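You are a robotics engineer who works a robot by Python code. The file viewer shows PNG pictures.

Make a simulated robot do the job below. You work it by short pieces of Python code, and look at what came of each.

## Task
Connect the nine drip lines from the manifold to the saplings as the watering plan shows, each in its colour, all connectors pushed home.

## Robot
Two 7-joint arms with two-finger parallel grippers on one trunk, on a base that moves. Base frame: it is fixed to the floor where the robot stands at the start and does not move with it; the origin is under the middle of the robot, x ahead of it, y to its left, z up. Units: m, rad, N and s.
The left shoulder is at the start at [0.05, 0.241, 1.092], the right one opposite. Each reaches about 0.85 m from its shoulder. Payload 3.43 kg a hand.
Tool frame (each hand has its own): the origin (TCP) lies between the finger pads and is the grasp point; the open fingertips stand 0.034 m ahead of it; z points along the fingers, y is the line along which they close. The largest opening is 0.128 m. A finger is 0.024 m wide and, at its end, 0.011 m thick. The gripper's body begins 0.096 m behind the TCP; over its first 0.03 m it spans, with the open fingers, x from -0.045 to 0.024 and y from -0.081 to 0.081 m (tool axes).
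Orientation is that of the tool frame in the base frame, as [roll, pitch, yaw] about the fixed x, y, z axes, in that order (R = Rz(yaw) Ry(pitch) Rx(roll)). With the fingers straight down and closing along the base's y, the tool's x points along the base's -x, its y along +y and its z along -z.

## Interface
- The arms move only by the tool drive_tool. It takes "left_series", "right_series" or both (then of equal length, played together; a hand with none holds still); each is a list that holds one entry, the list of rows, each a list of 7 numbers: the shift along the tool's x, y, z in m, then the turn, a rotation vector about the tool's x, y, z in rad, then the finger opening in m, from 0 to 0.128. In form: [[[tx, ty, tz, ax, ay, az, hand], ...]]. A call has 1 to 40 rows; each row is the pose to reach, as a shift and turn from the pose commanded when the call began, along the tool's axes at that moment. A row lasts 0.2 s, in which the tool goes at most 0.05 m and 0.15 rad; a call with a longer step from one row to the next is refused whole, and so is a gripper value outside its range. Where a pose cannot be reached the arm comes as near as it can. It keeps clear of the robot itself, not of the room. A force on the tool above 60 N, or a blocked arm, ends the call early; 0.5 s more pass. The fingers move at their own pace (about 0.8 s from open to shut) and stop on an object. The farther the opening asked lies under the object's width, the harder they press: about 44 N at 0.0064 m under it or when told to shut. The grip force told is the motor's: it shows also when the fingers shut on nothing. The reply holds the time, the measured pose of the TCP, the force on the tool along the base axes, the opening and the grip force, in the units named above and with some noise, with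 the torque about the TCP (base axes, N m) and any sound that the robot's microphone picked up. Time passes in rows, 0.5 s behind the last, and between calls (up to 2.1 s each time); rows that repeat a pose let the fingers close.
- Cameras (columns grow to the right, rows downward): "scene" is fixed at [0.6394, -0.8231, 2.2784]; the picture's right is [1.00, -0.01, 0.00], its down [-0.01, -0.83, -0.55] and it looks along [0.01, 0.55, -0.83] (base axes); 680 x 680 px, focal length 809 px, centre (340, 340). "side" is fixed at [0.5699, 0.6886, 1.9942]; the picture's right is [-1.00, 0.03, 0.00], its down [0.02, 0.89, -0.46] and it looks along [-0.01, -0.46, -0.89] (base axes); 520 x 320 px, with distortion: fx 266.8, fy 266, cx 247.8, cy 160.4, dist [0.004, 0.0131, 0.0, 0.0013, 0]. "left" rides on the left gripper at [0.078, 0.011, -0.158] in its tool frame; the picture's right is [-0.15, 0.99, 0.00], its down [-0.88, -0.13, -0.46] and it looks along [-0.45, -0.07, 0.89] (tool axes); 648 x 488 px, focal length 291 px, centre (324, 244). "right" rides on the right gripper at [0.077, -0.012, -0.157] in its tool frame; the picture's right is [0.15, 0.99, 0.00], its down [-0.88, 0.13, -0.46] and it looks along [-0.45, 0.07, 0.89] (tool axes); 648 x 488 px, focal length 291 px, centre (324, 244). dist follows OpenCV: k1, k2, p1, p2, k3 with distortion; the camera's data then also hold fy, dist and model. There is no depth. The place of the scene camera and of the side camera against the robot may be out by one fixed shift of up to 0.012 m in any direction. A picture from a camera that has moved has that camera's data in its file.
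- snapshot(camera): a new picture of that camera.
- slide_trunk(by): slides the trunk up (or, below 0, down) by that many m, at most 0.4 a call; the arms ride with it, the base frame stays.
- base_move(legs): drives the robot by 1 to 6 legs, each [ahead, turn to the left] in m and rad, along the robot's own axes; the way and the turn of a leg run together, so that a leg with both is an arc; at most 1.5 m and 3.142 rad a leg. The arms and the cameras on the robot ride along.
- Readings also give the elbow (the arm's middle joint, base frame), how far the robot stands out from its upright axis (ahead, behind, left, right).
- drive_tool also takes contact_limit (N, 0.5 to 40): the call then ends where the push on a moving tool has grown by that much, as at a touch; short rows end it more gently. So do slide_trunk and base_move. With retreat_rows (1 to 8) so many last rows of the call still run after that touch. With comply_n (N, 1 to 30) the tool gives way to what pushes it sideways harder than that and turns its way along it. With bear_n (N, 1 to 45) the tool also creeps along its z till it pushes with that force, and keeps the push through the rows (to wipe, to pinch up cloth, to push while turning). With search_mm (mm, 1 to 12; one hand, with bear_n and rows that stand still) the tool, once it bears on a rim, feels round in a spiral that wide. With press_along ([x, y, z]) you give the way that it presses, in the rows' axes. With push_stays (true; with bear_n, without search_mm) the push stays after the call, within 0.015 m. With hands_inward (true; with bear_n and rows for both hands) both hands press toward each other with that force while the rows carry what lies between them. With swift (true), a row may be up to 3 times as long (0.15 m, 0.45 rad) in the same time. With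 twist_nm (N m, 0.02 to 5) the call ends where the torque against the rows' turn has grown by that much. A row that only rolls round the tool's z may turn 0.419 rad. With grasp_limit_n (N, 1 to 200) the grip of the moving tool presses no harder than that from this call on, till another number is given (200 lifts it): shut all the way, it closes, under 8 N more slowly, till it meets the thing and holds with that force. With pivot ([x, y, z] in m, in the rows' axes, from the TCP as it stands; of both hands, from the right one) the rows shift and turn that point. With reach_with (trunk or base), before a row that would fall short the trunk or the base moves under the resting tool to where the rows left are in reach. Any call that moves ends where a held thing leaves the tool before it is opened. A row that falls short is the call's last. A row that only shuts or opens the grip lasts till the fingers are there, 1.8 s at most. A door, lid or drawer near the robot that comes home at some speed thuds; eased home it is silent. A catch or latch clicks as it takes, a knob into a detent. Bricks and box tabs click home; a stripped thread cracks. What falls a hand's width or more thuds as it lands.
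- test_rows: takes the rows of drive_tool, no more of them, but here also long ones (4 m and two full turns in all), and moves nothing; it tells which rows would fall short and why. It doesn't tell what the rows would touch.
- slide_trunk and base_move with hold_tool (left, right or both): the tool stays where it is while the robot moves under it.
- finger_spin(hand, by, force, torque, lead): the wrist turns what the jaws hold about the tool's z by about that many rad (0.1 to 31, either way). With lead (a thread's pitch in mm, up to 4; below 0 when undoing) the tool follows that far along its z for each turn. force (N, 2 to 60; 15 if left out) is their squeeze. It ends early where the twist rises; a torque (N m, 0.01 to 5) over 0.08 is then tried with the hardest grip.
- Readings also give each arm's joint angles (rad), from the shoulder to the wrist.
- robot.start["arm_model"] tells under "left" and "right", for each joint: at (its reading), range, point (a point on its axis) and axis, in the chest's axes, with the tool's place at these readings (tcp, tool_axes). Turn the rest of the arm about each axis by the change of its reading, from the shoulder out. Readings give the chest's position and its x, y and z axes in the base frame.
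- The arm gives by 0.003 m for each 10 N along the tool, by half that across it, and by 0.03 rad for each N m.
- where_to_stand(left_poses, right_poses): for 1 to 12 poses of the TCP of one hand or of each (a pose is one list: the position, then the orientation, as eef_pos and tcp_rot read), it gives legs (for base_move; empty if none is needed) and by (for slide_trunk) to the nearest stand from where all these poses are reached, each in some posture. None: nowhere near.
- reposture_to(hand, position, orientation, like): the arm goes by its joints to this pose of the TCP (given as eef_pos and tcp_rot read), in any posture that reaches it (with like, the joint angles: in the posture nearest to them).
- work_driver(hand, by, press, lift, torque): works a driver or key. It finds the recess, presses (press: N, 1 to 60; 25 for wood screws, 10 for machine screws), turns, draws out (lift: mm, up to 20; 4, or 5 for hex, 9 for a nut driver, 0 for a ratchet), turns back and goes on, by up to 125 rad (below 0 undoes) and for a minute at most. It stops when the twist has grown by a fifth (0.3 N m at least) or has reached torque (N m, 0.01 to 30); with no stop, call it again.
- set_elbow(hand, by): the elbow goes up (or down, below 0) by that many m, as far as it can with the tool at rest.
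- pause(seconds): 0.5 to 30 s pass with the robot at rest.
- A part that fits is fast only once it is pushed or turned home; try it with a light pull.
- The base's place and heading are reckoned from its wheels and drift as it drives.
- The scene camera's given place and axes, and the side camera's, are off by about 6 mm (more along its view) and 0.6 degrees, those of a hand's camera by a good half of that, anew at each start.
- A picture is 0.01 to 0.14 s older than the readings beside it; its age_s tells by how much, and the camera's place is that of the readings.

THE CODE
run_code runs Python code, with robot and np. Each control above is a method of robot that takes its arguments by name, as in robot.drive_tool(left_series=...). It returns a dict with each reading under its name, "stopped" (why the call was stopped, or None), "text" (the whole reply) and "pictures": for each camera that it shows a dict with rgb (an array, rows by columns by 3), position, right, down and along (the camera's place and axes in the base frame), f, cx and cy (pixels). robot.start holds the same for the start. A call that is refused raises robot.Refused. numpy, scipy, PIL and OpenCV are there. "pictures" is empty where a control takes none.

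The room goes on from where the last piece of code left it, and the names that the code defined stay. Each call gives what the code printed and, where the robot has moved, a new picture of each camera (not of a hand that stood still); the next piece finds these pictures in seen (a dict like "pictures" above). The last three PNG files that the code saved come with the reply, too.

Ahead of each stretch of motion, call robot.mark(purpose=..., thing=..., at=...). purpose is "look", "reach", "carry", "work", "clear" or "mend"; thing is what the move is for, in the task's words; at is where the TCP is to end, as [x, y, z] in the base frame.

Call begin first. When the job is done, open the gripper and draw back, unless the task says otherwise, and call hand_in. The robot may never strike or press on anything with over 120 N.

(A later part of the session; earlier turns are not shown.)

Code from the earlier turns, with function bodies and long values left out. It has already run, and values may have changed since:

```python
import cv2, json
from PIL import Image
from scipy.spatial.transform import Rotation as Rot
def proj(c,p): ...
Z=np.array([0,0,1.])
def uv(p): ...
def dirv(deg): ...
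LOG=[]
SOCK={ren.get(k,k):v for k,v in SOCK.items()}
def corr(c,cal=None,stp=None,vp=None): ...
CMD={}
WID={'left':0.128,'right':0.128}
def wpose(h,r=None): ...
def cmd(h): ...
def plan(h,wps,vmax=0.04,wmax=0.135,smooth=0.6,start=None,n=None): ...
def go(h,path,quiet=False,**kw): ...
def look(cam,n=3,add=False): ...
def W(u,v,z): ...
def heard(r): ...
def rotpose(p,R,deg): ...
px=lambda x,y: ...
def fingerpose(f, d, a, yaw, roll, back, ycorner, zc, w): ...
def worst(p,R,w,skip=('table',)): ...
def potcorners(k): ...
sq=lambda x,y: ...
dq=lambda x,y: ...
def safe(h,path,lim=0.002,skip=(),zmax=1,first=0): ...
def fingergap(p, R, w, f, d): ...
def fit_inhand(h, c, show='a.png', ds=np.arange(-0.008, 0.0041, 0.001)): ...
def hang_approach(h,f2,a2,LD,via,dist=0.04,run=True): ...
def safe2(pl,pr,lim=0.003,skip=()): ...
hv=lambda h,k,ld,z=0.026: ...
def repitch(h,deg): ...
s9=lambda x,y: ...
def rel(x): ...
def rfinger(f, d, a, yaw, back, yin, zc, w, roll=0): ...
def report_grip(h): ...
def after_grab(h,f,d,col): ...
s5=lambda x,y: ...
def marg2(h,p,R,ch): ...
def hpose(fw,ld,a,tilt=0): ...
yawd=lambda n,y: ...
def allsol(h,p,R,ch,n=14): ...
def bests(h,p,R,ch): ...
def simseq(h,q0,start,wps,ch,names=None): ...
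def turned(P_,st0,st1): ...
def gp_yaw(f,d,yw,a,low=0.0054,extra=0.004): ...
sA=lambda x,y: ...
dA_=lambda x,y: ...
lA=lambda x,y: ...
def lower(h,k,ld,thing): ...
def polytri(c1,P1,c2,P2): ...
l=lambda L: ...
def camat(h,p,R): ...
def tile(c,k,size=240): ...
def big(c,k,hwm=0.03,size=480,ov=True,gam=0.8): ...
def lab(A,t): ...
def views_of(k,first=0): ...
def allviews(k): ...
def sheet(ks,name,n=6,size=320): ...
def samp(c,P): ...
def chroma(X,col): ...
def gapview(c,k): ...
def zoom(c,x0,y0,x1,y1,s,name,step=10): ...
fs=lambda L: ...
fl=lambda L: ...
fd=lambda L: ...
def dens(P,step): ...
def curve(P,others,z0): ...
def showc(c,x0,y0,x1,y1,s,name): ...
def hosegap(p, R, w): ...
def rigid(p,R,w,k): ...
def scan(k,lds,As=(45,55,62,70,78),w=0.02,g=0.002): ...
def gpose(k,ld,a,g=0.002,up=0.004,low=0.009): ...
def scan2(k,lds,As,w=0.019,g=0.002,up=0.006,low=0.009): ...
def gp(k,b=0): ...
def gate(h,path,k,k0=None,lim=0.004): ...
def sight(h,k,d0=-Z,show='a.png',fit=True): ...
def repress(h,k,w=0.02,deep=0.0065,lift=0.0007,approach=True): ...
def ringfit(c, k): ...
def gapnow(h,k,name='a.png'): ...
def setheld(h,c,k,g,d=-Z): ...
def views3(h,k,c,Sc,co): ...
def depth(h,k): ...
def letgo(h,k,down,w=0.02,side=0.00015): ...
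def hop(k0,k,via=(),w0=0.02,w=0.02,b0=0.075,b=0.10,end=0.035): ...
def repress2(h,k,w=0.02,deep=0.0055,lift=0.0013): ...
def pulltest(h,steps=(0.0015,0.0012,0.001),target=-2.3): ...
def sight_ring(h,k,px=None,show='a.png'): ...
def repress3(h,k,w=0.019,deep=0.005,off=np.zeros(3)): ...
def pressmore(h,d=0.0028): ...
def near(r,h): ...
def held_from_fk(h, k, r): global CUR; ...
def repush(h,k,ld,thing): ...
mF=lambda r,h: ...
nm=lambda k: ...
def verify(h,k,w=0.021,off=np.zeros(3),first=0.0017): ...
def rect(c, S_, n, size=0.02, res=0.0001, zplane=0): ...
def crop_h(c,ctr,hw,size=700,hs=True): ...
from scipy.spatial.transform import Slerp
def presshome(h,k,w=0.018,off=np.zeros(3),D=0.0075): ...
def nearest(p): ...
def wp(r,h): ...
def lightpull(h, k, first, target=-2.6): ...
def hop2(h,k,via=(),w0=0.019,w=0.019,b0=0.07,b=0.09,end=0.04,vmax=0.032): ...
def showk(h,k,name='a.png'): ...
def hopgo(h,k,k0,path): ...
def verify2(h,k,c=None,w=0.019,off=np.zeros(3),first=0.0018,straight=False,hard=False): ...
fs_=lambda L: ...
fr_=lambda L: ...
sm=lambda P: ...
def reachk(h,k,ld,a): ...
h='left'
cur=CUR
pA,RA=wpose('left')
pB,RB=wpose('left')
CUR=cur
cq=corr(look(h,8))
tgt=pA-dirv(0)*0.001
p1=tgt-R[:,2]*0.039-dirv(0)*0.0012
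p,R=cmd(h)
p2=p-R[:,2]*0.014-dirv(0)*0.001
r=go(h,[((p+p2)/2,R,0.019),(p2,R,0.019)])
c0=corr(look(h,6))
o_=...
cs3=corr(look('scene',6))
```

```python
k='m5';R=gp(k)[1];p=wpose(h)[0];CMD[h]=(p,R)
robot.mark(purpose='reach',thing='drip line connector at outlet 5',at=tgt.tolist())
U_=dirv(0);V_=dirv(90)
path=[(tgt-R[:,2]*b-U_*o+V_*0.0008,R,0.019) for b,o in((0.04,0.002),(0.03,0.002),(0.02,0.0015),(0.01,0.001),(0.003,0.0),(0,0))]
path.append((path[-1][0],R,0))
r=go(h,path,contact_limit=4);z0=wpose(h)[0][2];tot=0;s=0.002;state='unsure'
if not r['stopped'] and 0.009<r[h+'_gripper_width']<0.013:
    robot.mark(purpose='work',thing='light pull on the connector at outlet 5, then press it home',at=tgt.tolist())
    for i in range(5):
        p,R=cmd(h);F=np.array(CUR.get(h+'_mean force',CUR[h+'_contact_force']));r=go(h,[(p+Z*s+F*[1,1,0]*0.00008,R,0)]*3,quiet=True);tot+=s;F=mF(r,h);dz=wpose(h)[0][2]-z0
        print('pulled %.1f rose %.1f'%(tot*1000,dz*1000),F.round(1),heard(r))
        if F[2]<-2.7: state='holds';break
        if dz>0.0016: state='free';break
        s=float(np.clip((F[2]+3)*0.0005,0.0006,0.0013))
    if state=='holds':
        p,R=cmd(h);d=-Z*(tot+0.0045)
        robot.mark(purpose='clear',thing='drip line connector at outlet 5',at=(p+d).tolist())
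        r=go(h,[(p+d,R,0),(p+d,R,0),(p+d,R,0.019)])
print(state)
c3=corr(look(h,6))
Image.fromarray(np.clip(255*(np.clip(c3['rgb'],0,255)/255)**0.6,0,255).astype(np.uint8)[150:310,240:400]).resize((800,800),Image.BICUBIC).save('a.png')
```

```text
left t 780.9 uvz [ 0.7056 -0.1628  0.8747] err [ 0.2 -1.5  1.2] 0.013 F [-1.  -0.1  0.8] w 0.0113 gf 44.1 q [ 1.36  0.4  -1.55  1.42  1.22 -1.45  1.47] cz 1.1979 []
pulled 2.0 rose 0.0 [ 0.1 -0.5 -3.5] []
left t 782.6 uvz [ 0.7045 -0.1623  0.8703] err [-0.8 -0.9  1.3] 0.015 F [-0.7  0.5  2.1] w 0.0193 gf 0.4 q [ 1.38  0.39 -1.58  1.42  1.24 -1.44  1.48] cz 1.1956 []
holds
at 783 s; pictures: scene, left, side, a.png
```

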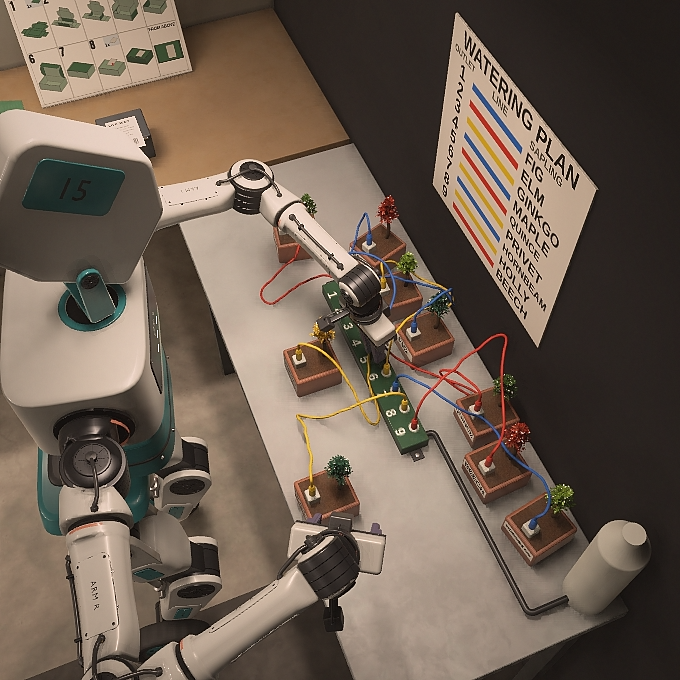

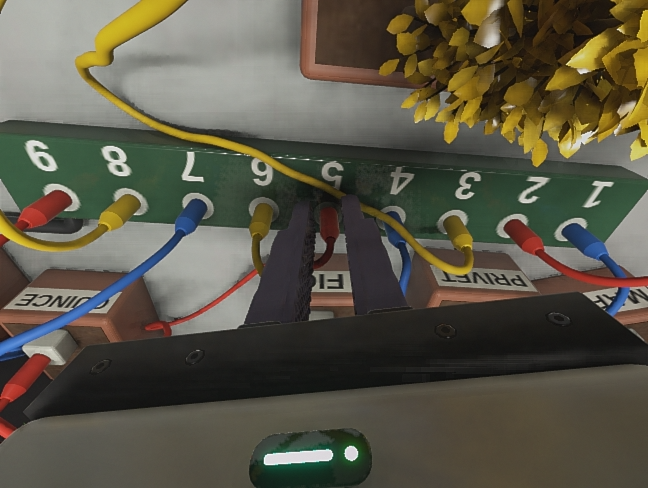

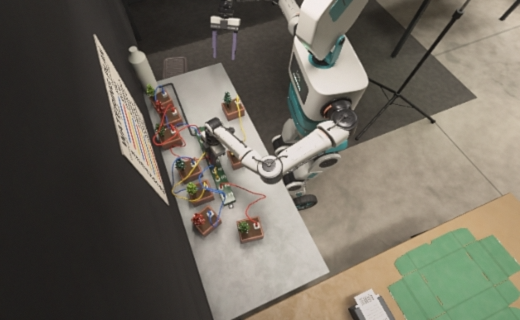

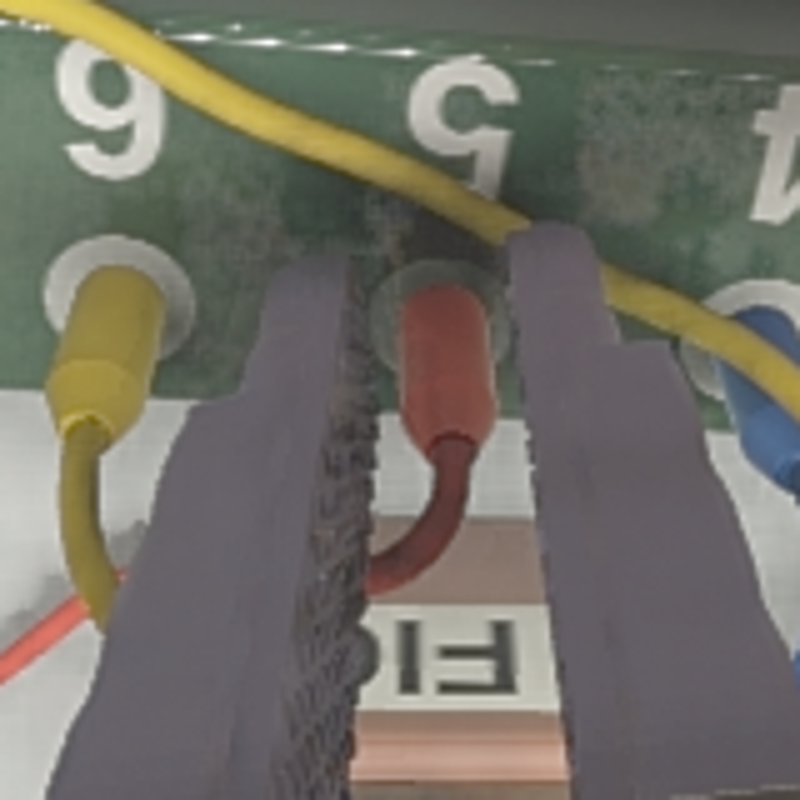

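```python
p,R=cmd(h);R2=gpose('m5',165,62)[1];sl=Slerp([0,1],Rot.from_matrix([R,R2]))
end=W(0.60,0.04,1.14)
path=plan(h,[(p-R[:,2]*0.06,R,0.019),(p-R[:,2]*0.13,R,0.019),(W(0.66,-0.09,1.09),sl(0.4).as_matrix(),0.05),(end,R2,0.08)],vmax=0.034,smooth=0.5)
print([(int(rigid(p,R,w,'m5')[0]*1000),rigid(p,R,w,'m5')[1]) for p,R,w in path])
print([(int(hosegap(p,R,w)[0]*1000),str(hosegap(p,R,w)[1]),round(float(w),3)) for p,R,w in path])
if gate(h,path,'m5'):
    robot.mark(purpose='clear',thing='drip lines and manifold',at=end.tolist())
    r=go(h,path);print(heard(r))
```

```text
[(16, 'plug_m4'), (18, 'plug_m4'), (28, 'plug_m6'), (37, 'tree_ginkgo'), (36, 'tree_ginkgo'), (39, 'tree_ginkgo'), (48, 'tree_ginkgo'), (58, 'tree_ginkgo'), (70, 'tree_ginkgo'), (84, 'tree_ginkgo'), (103, 'tree_ginkgo'), (124, 'tree_ginkgo'), (144, 'tree_ginkgo'), (152, 'tree_ginkgo')]
[(-7, 'y3', 0.019), (2, 'r5', 0.019), (16, 'y6', 0.019), (41, 'y6', 0.019), (71, 'y6', 0.022), (98, 'y6', 0.031), (118, 'y3', 0.039), (133, 'y3', 0.047), (147, 'y3', 0.054), (155, 'b4', 0.06), (166, 'b4', 0.067), (181, 'b4', 0.073), (195, 'r2', 0.078), (201, 'r2', 0.08)]
hose gap -0.008 y3 at row 0
[[ 0.    1.4   0.39 -1.58  1.42  1.27 -1.46  1.48  0.    0.07]
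 [ 6.    1.78  0.6  -1.55  1.76  1.53 -1.63  1.45  0.    0.19]
 [13.    2.03  1.29 -1.45  2.28  1.64 -1.62  0.93  0.    0.13]] maxerr 0.0 minclear 0.072
14 rows; least clearance 0.017 plug_m4 at row 0
left t 786.2 uvz [0.5965 0.042  1.1365] err [-3.5  2.  -3.5] 0.015 F [-0.6 -0.3  0.3] w 0.083 gf 0.0 q [ 1.75  1.31 -1.15  2.31  1.6  -1.67  0.93] cz 1.1959 []
[]
at 786 s; pictures: scene, left, side
```

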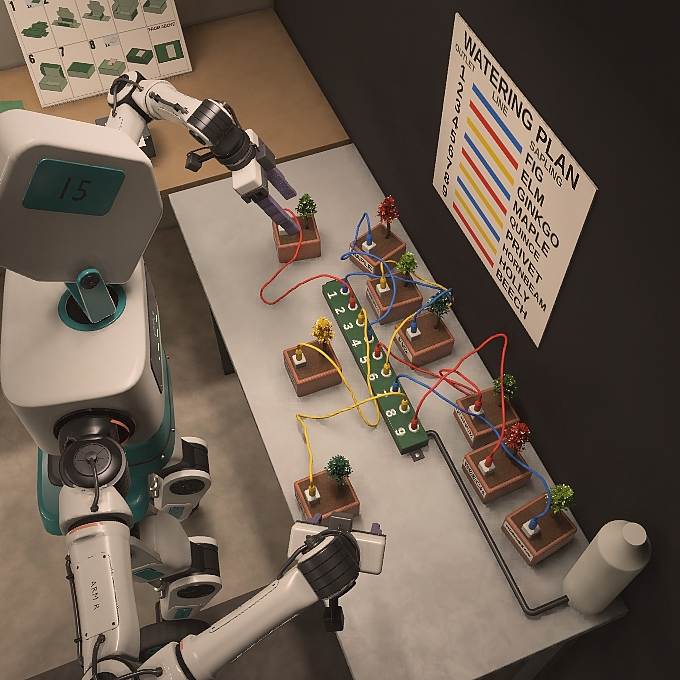

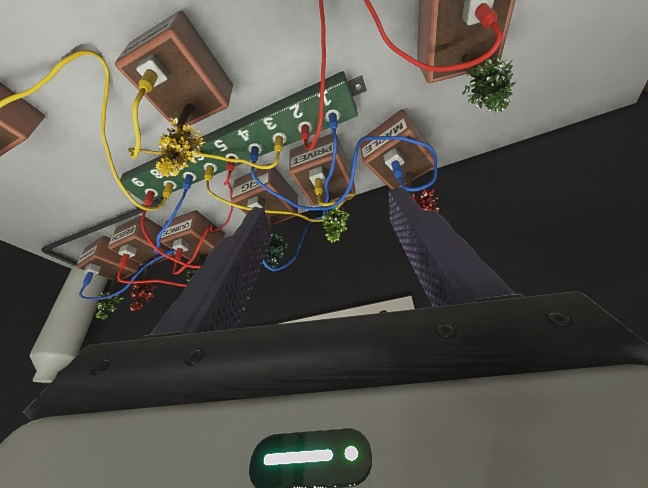

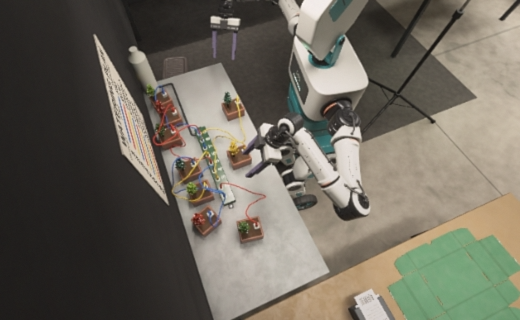

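```python
cf=look('scene',8);A=np.clip(cf['rgb'],0,255).astype(np.uint8);B=robot.start['pictures']['scene']['rgb']
box=(240,170,660,630)
Image.fromarray(np.hstack([np.array(Image.fromarray(x).crop(box).resize((840,920),Image.LANCZOS)) for x in(B,A)])).save('a.png')
M=cv2.getPerspectiveTransform(np.float32([(456,12),(598,190),(539,346),(434,185)]),np.float32([(0,0),(700,0),(700,800),(0,800)]))
Image.fromarray(cv2.warpPerspective(A,M,(700,800),flags=cv2.INTER_CUBIC)).save('b.png')
cl=look('left',8);Image.fromarray(np.clip(cl['rgb'],0,255).astype(np.uint8)[0:340,40:540][::-1,::-1]).resize((1500,1020),Image.LANCZOS).save('c.png')
```

```text
at 786 s; pictures: a.png, b.png, c.png
```

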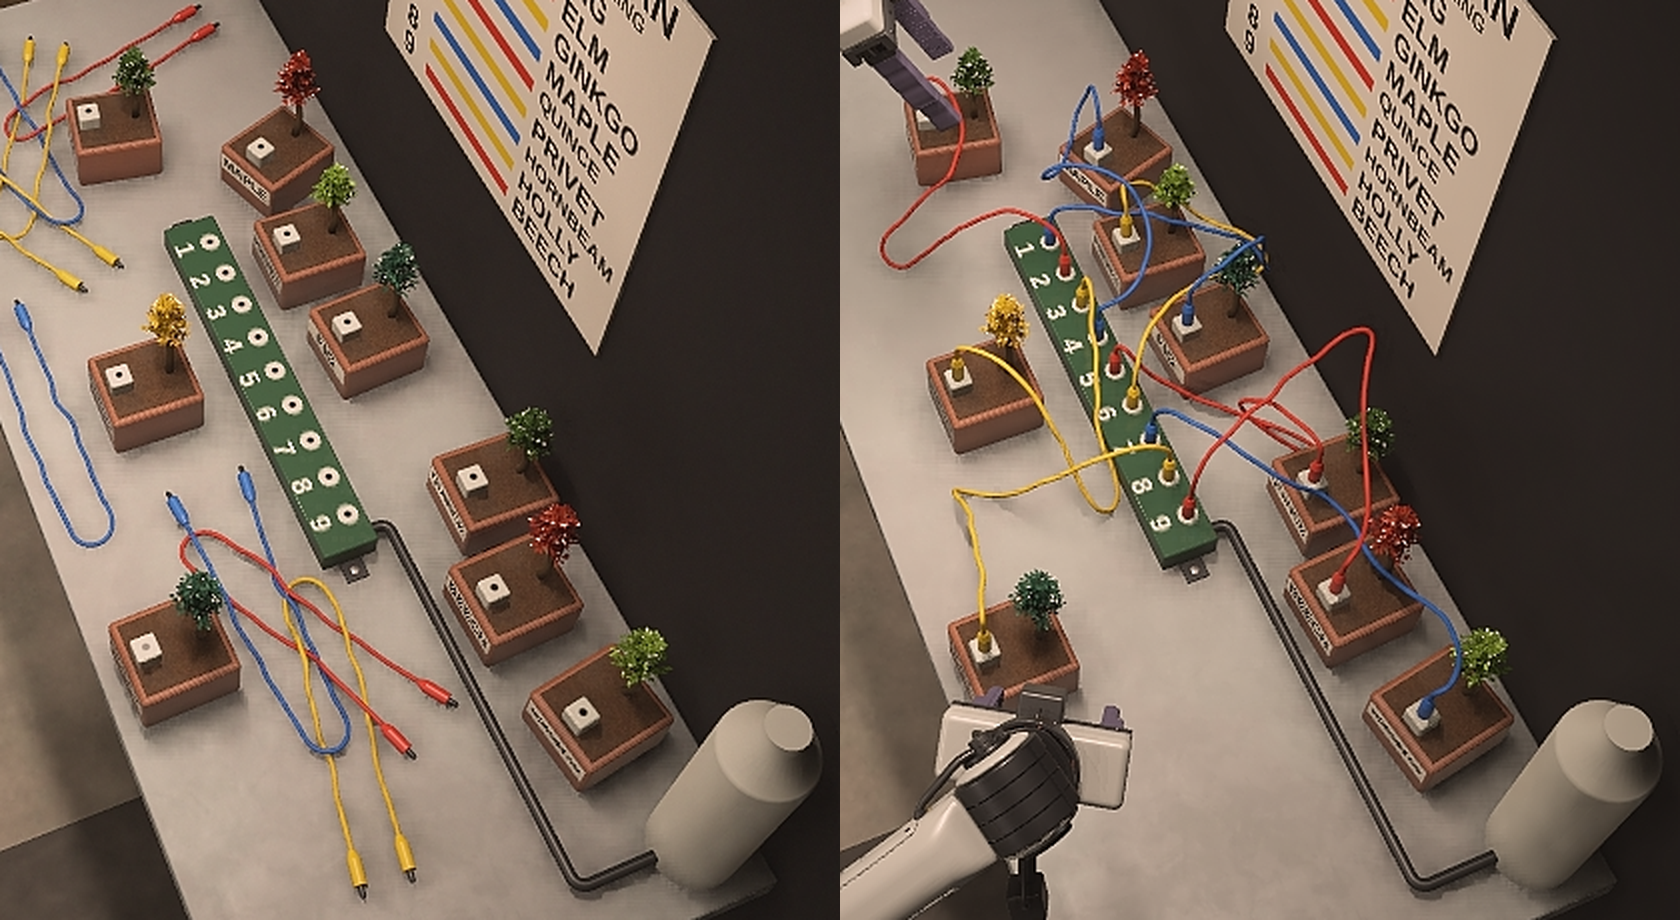

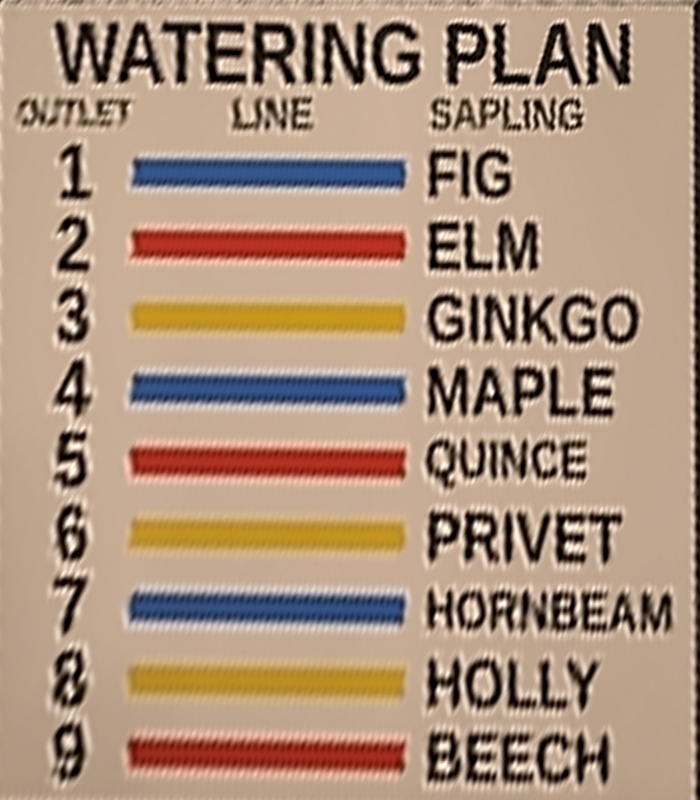

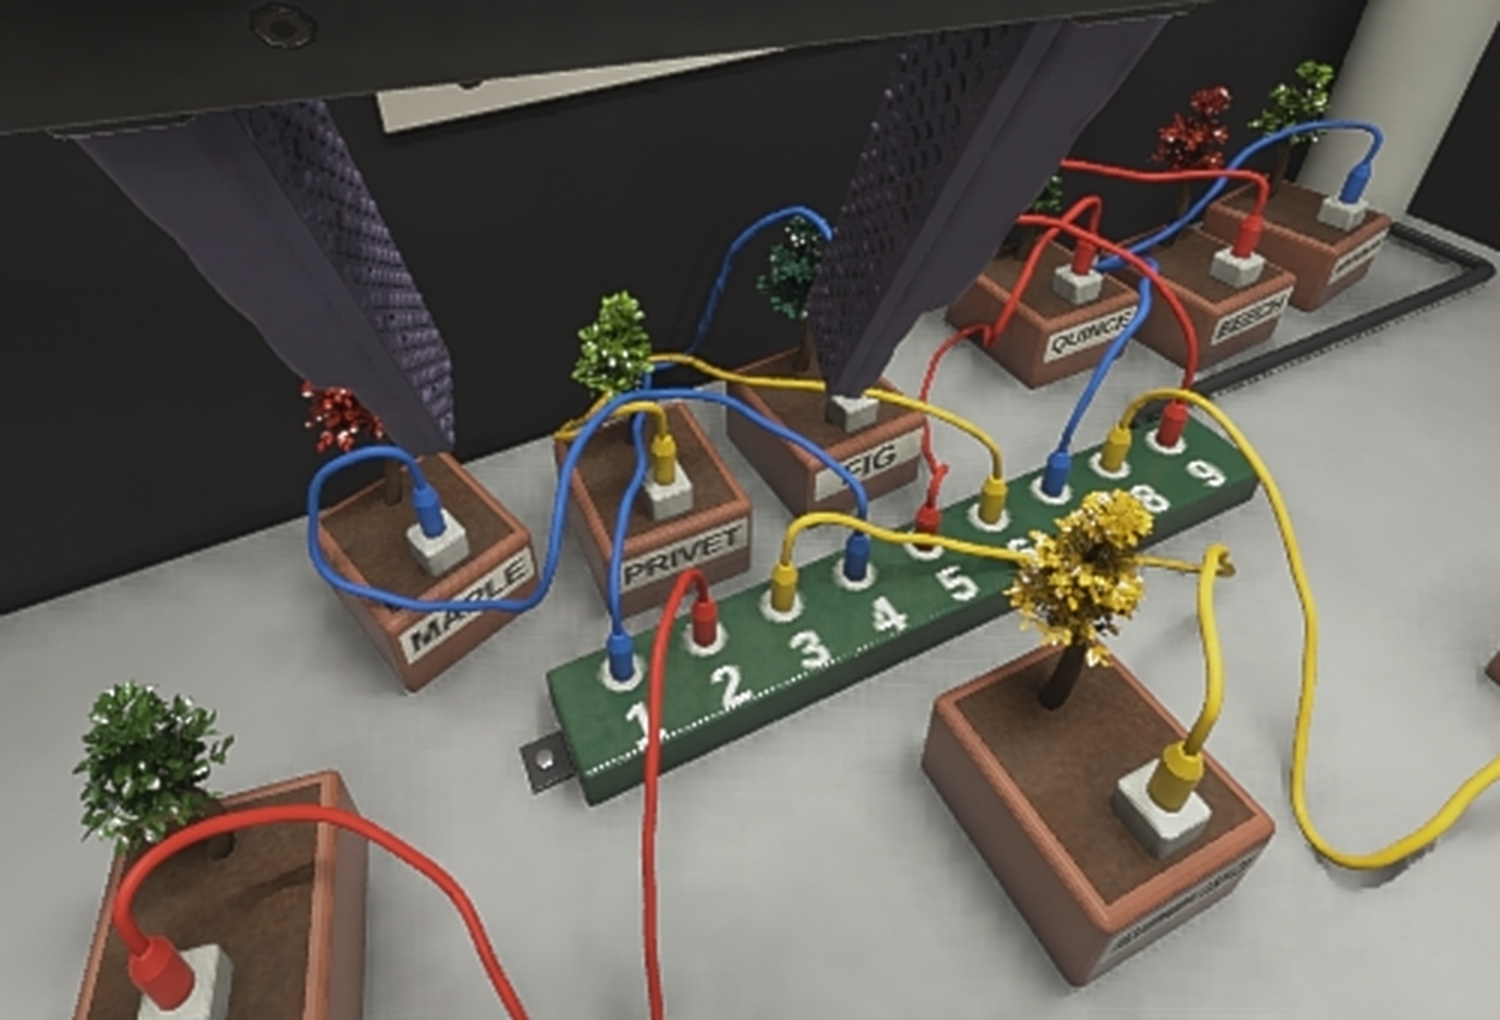

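Request:
hand_in()

```text
Handed in.
```

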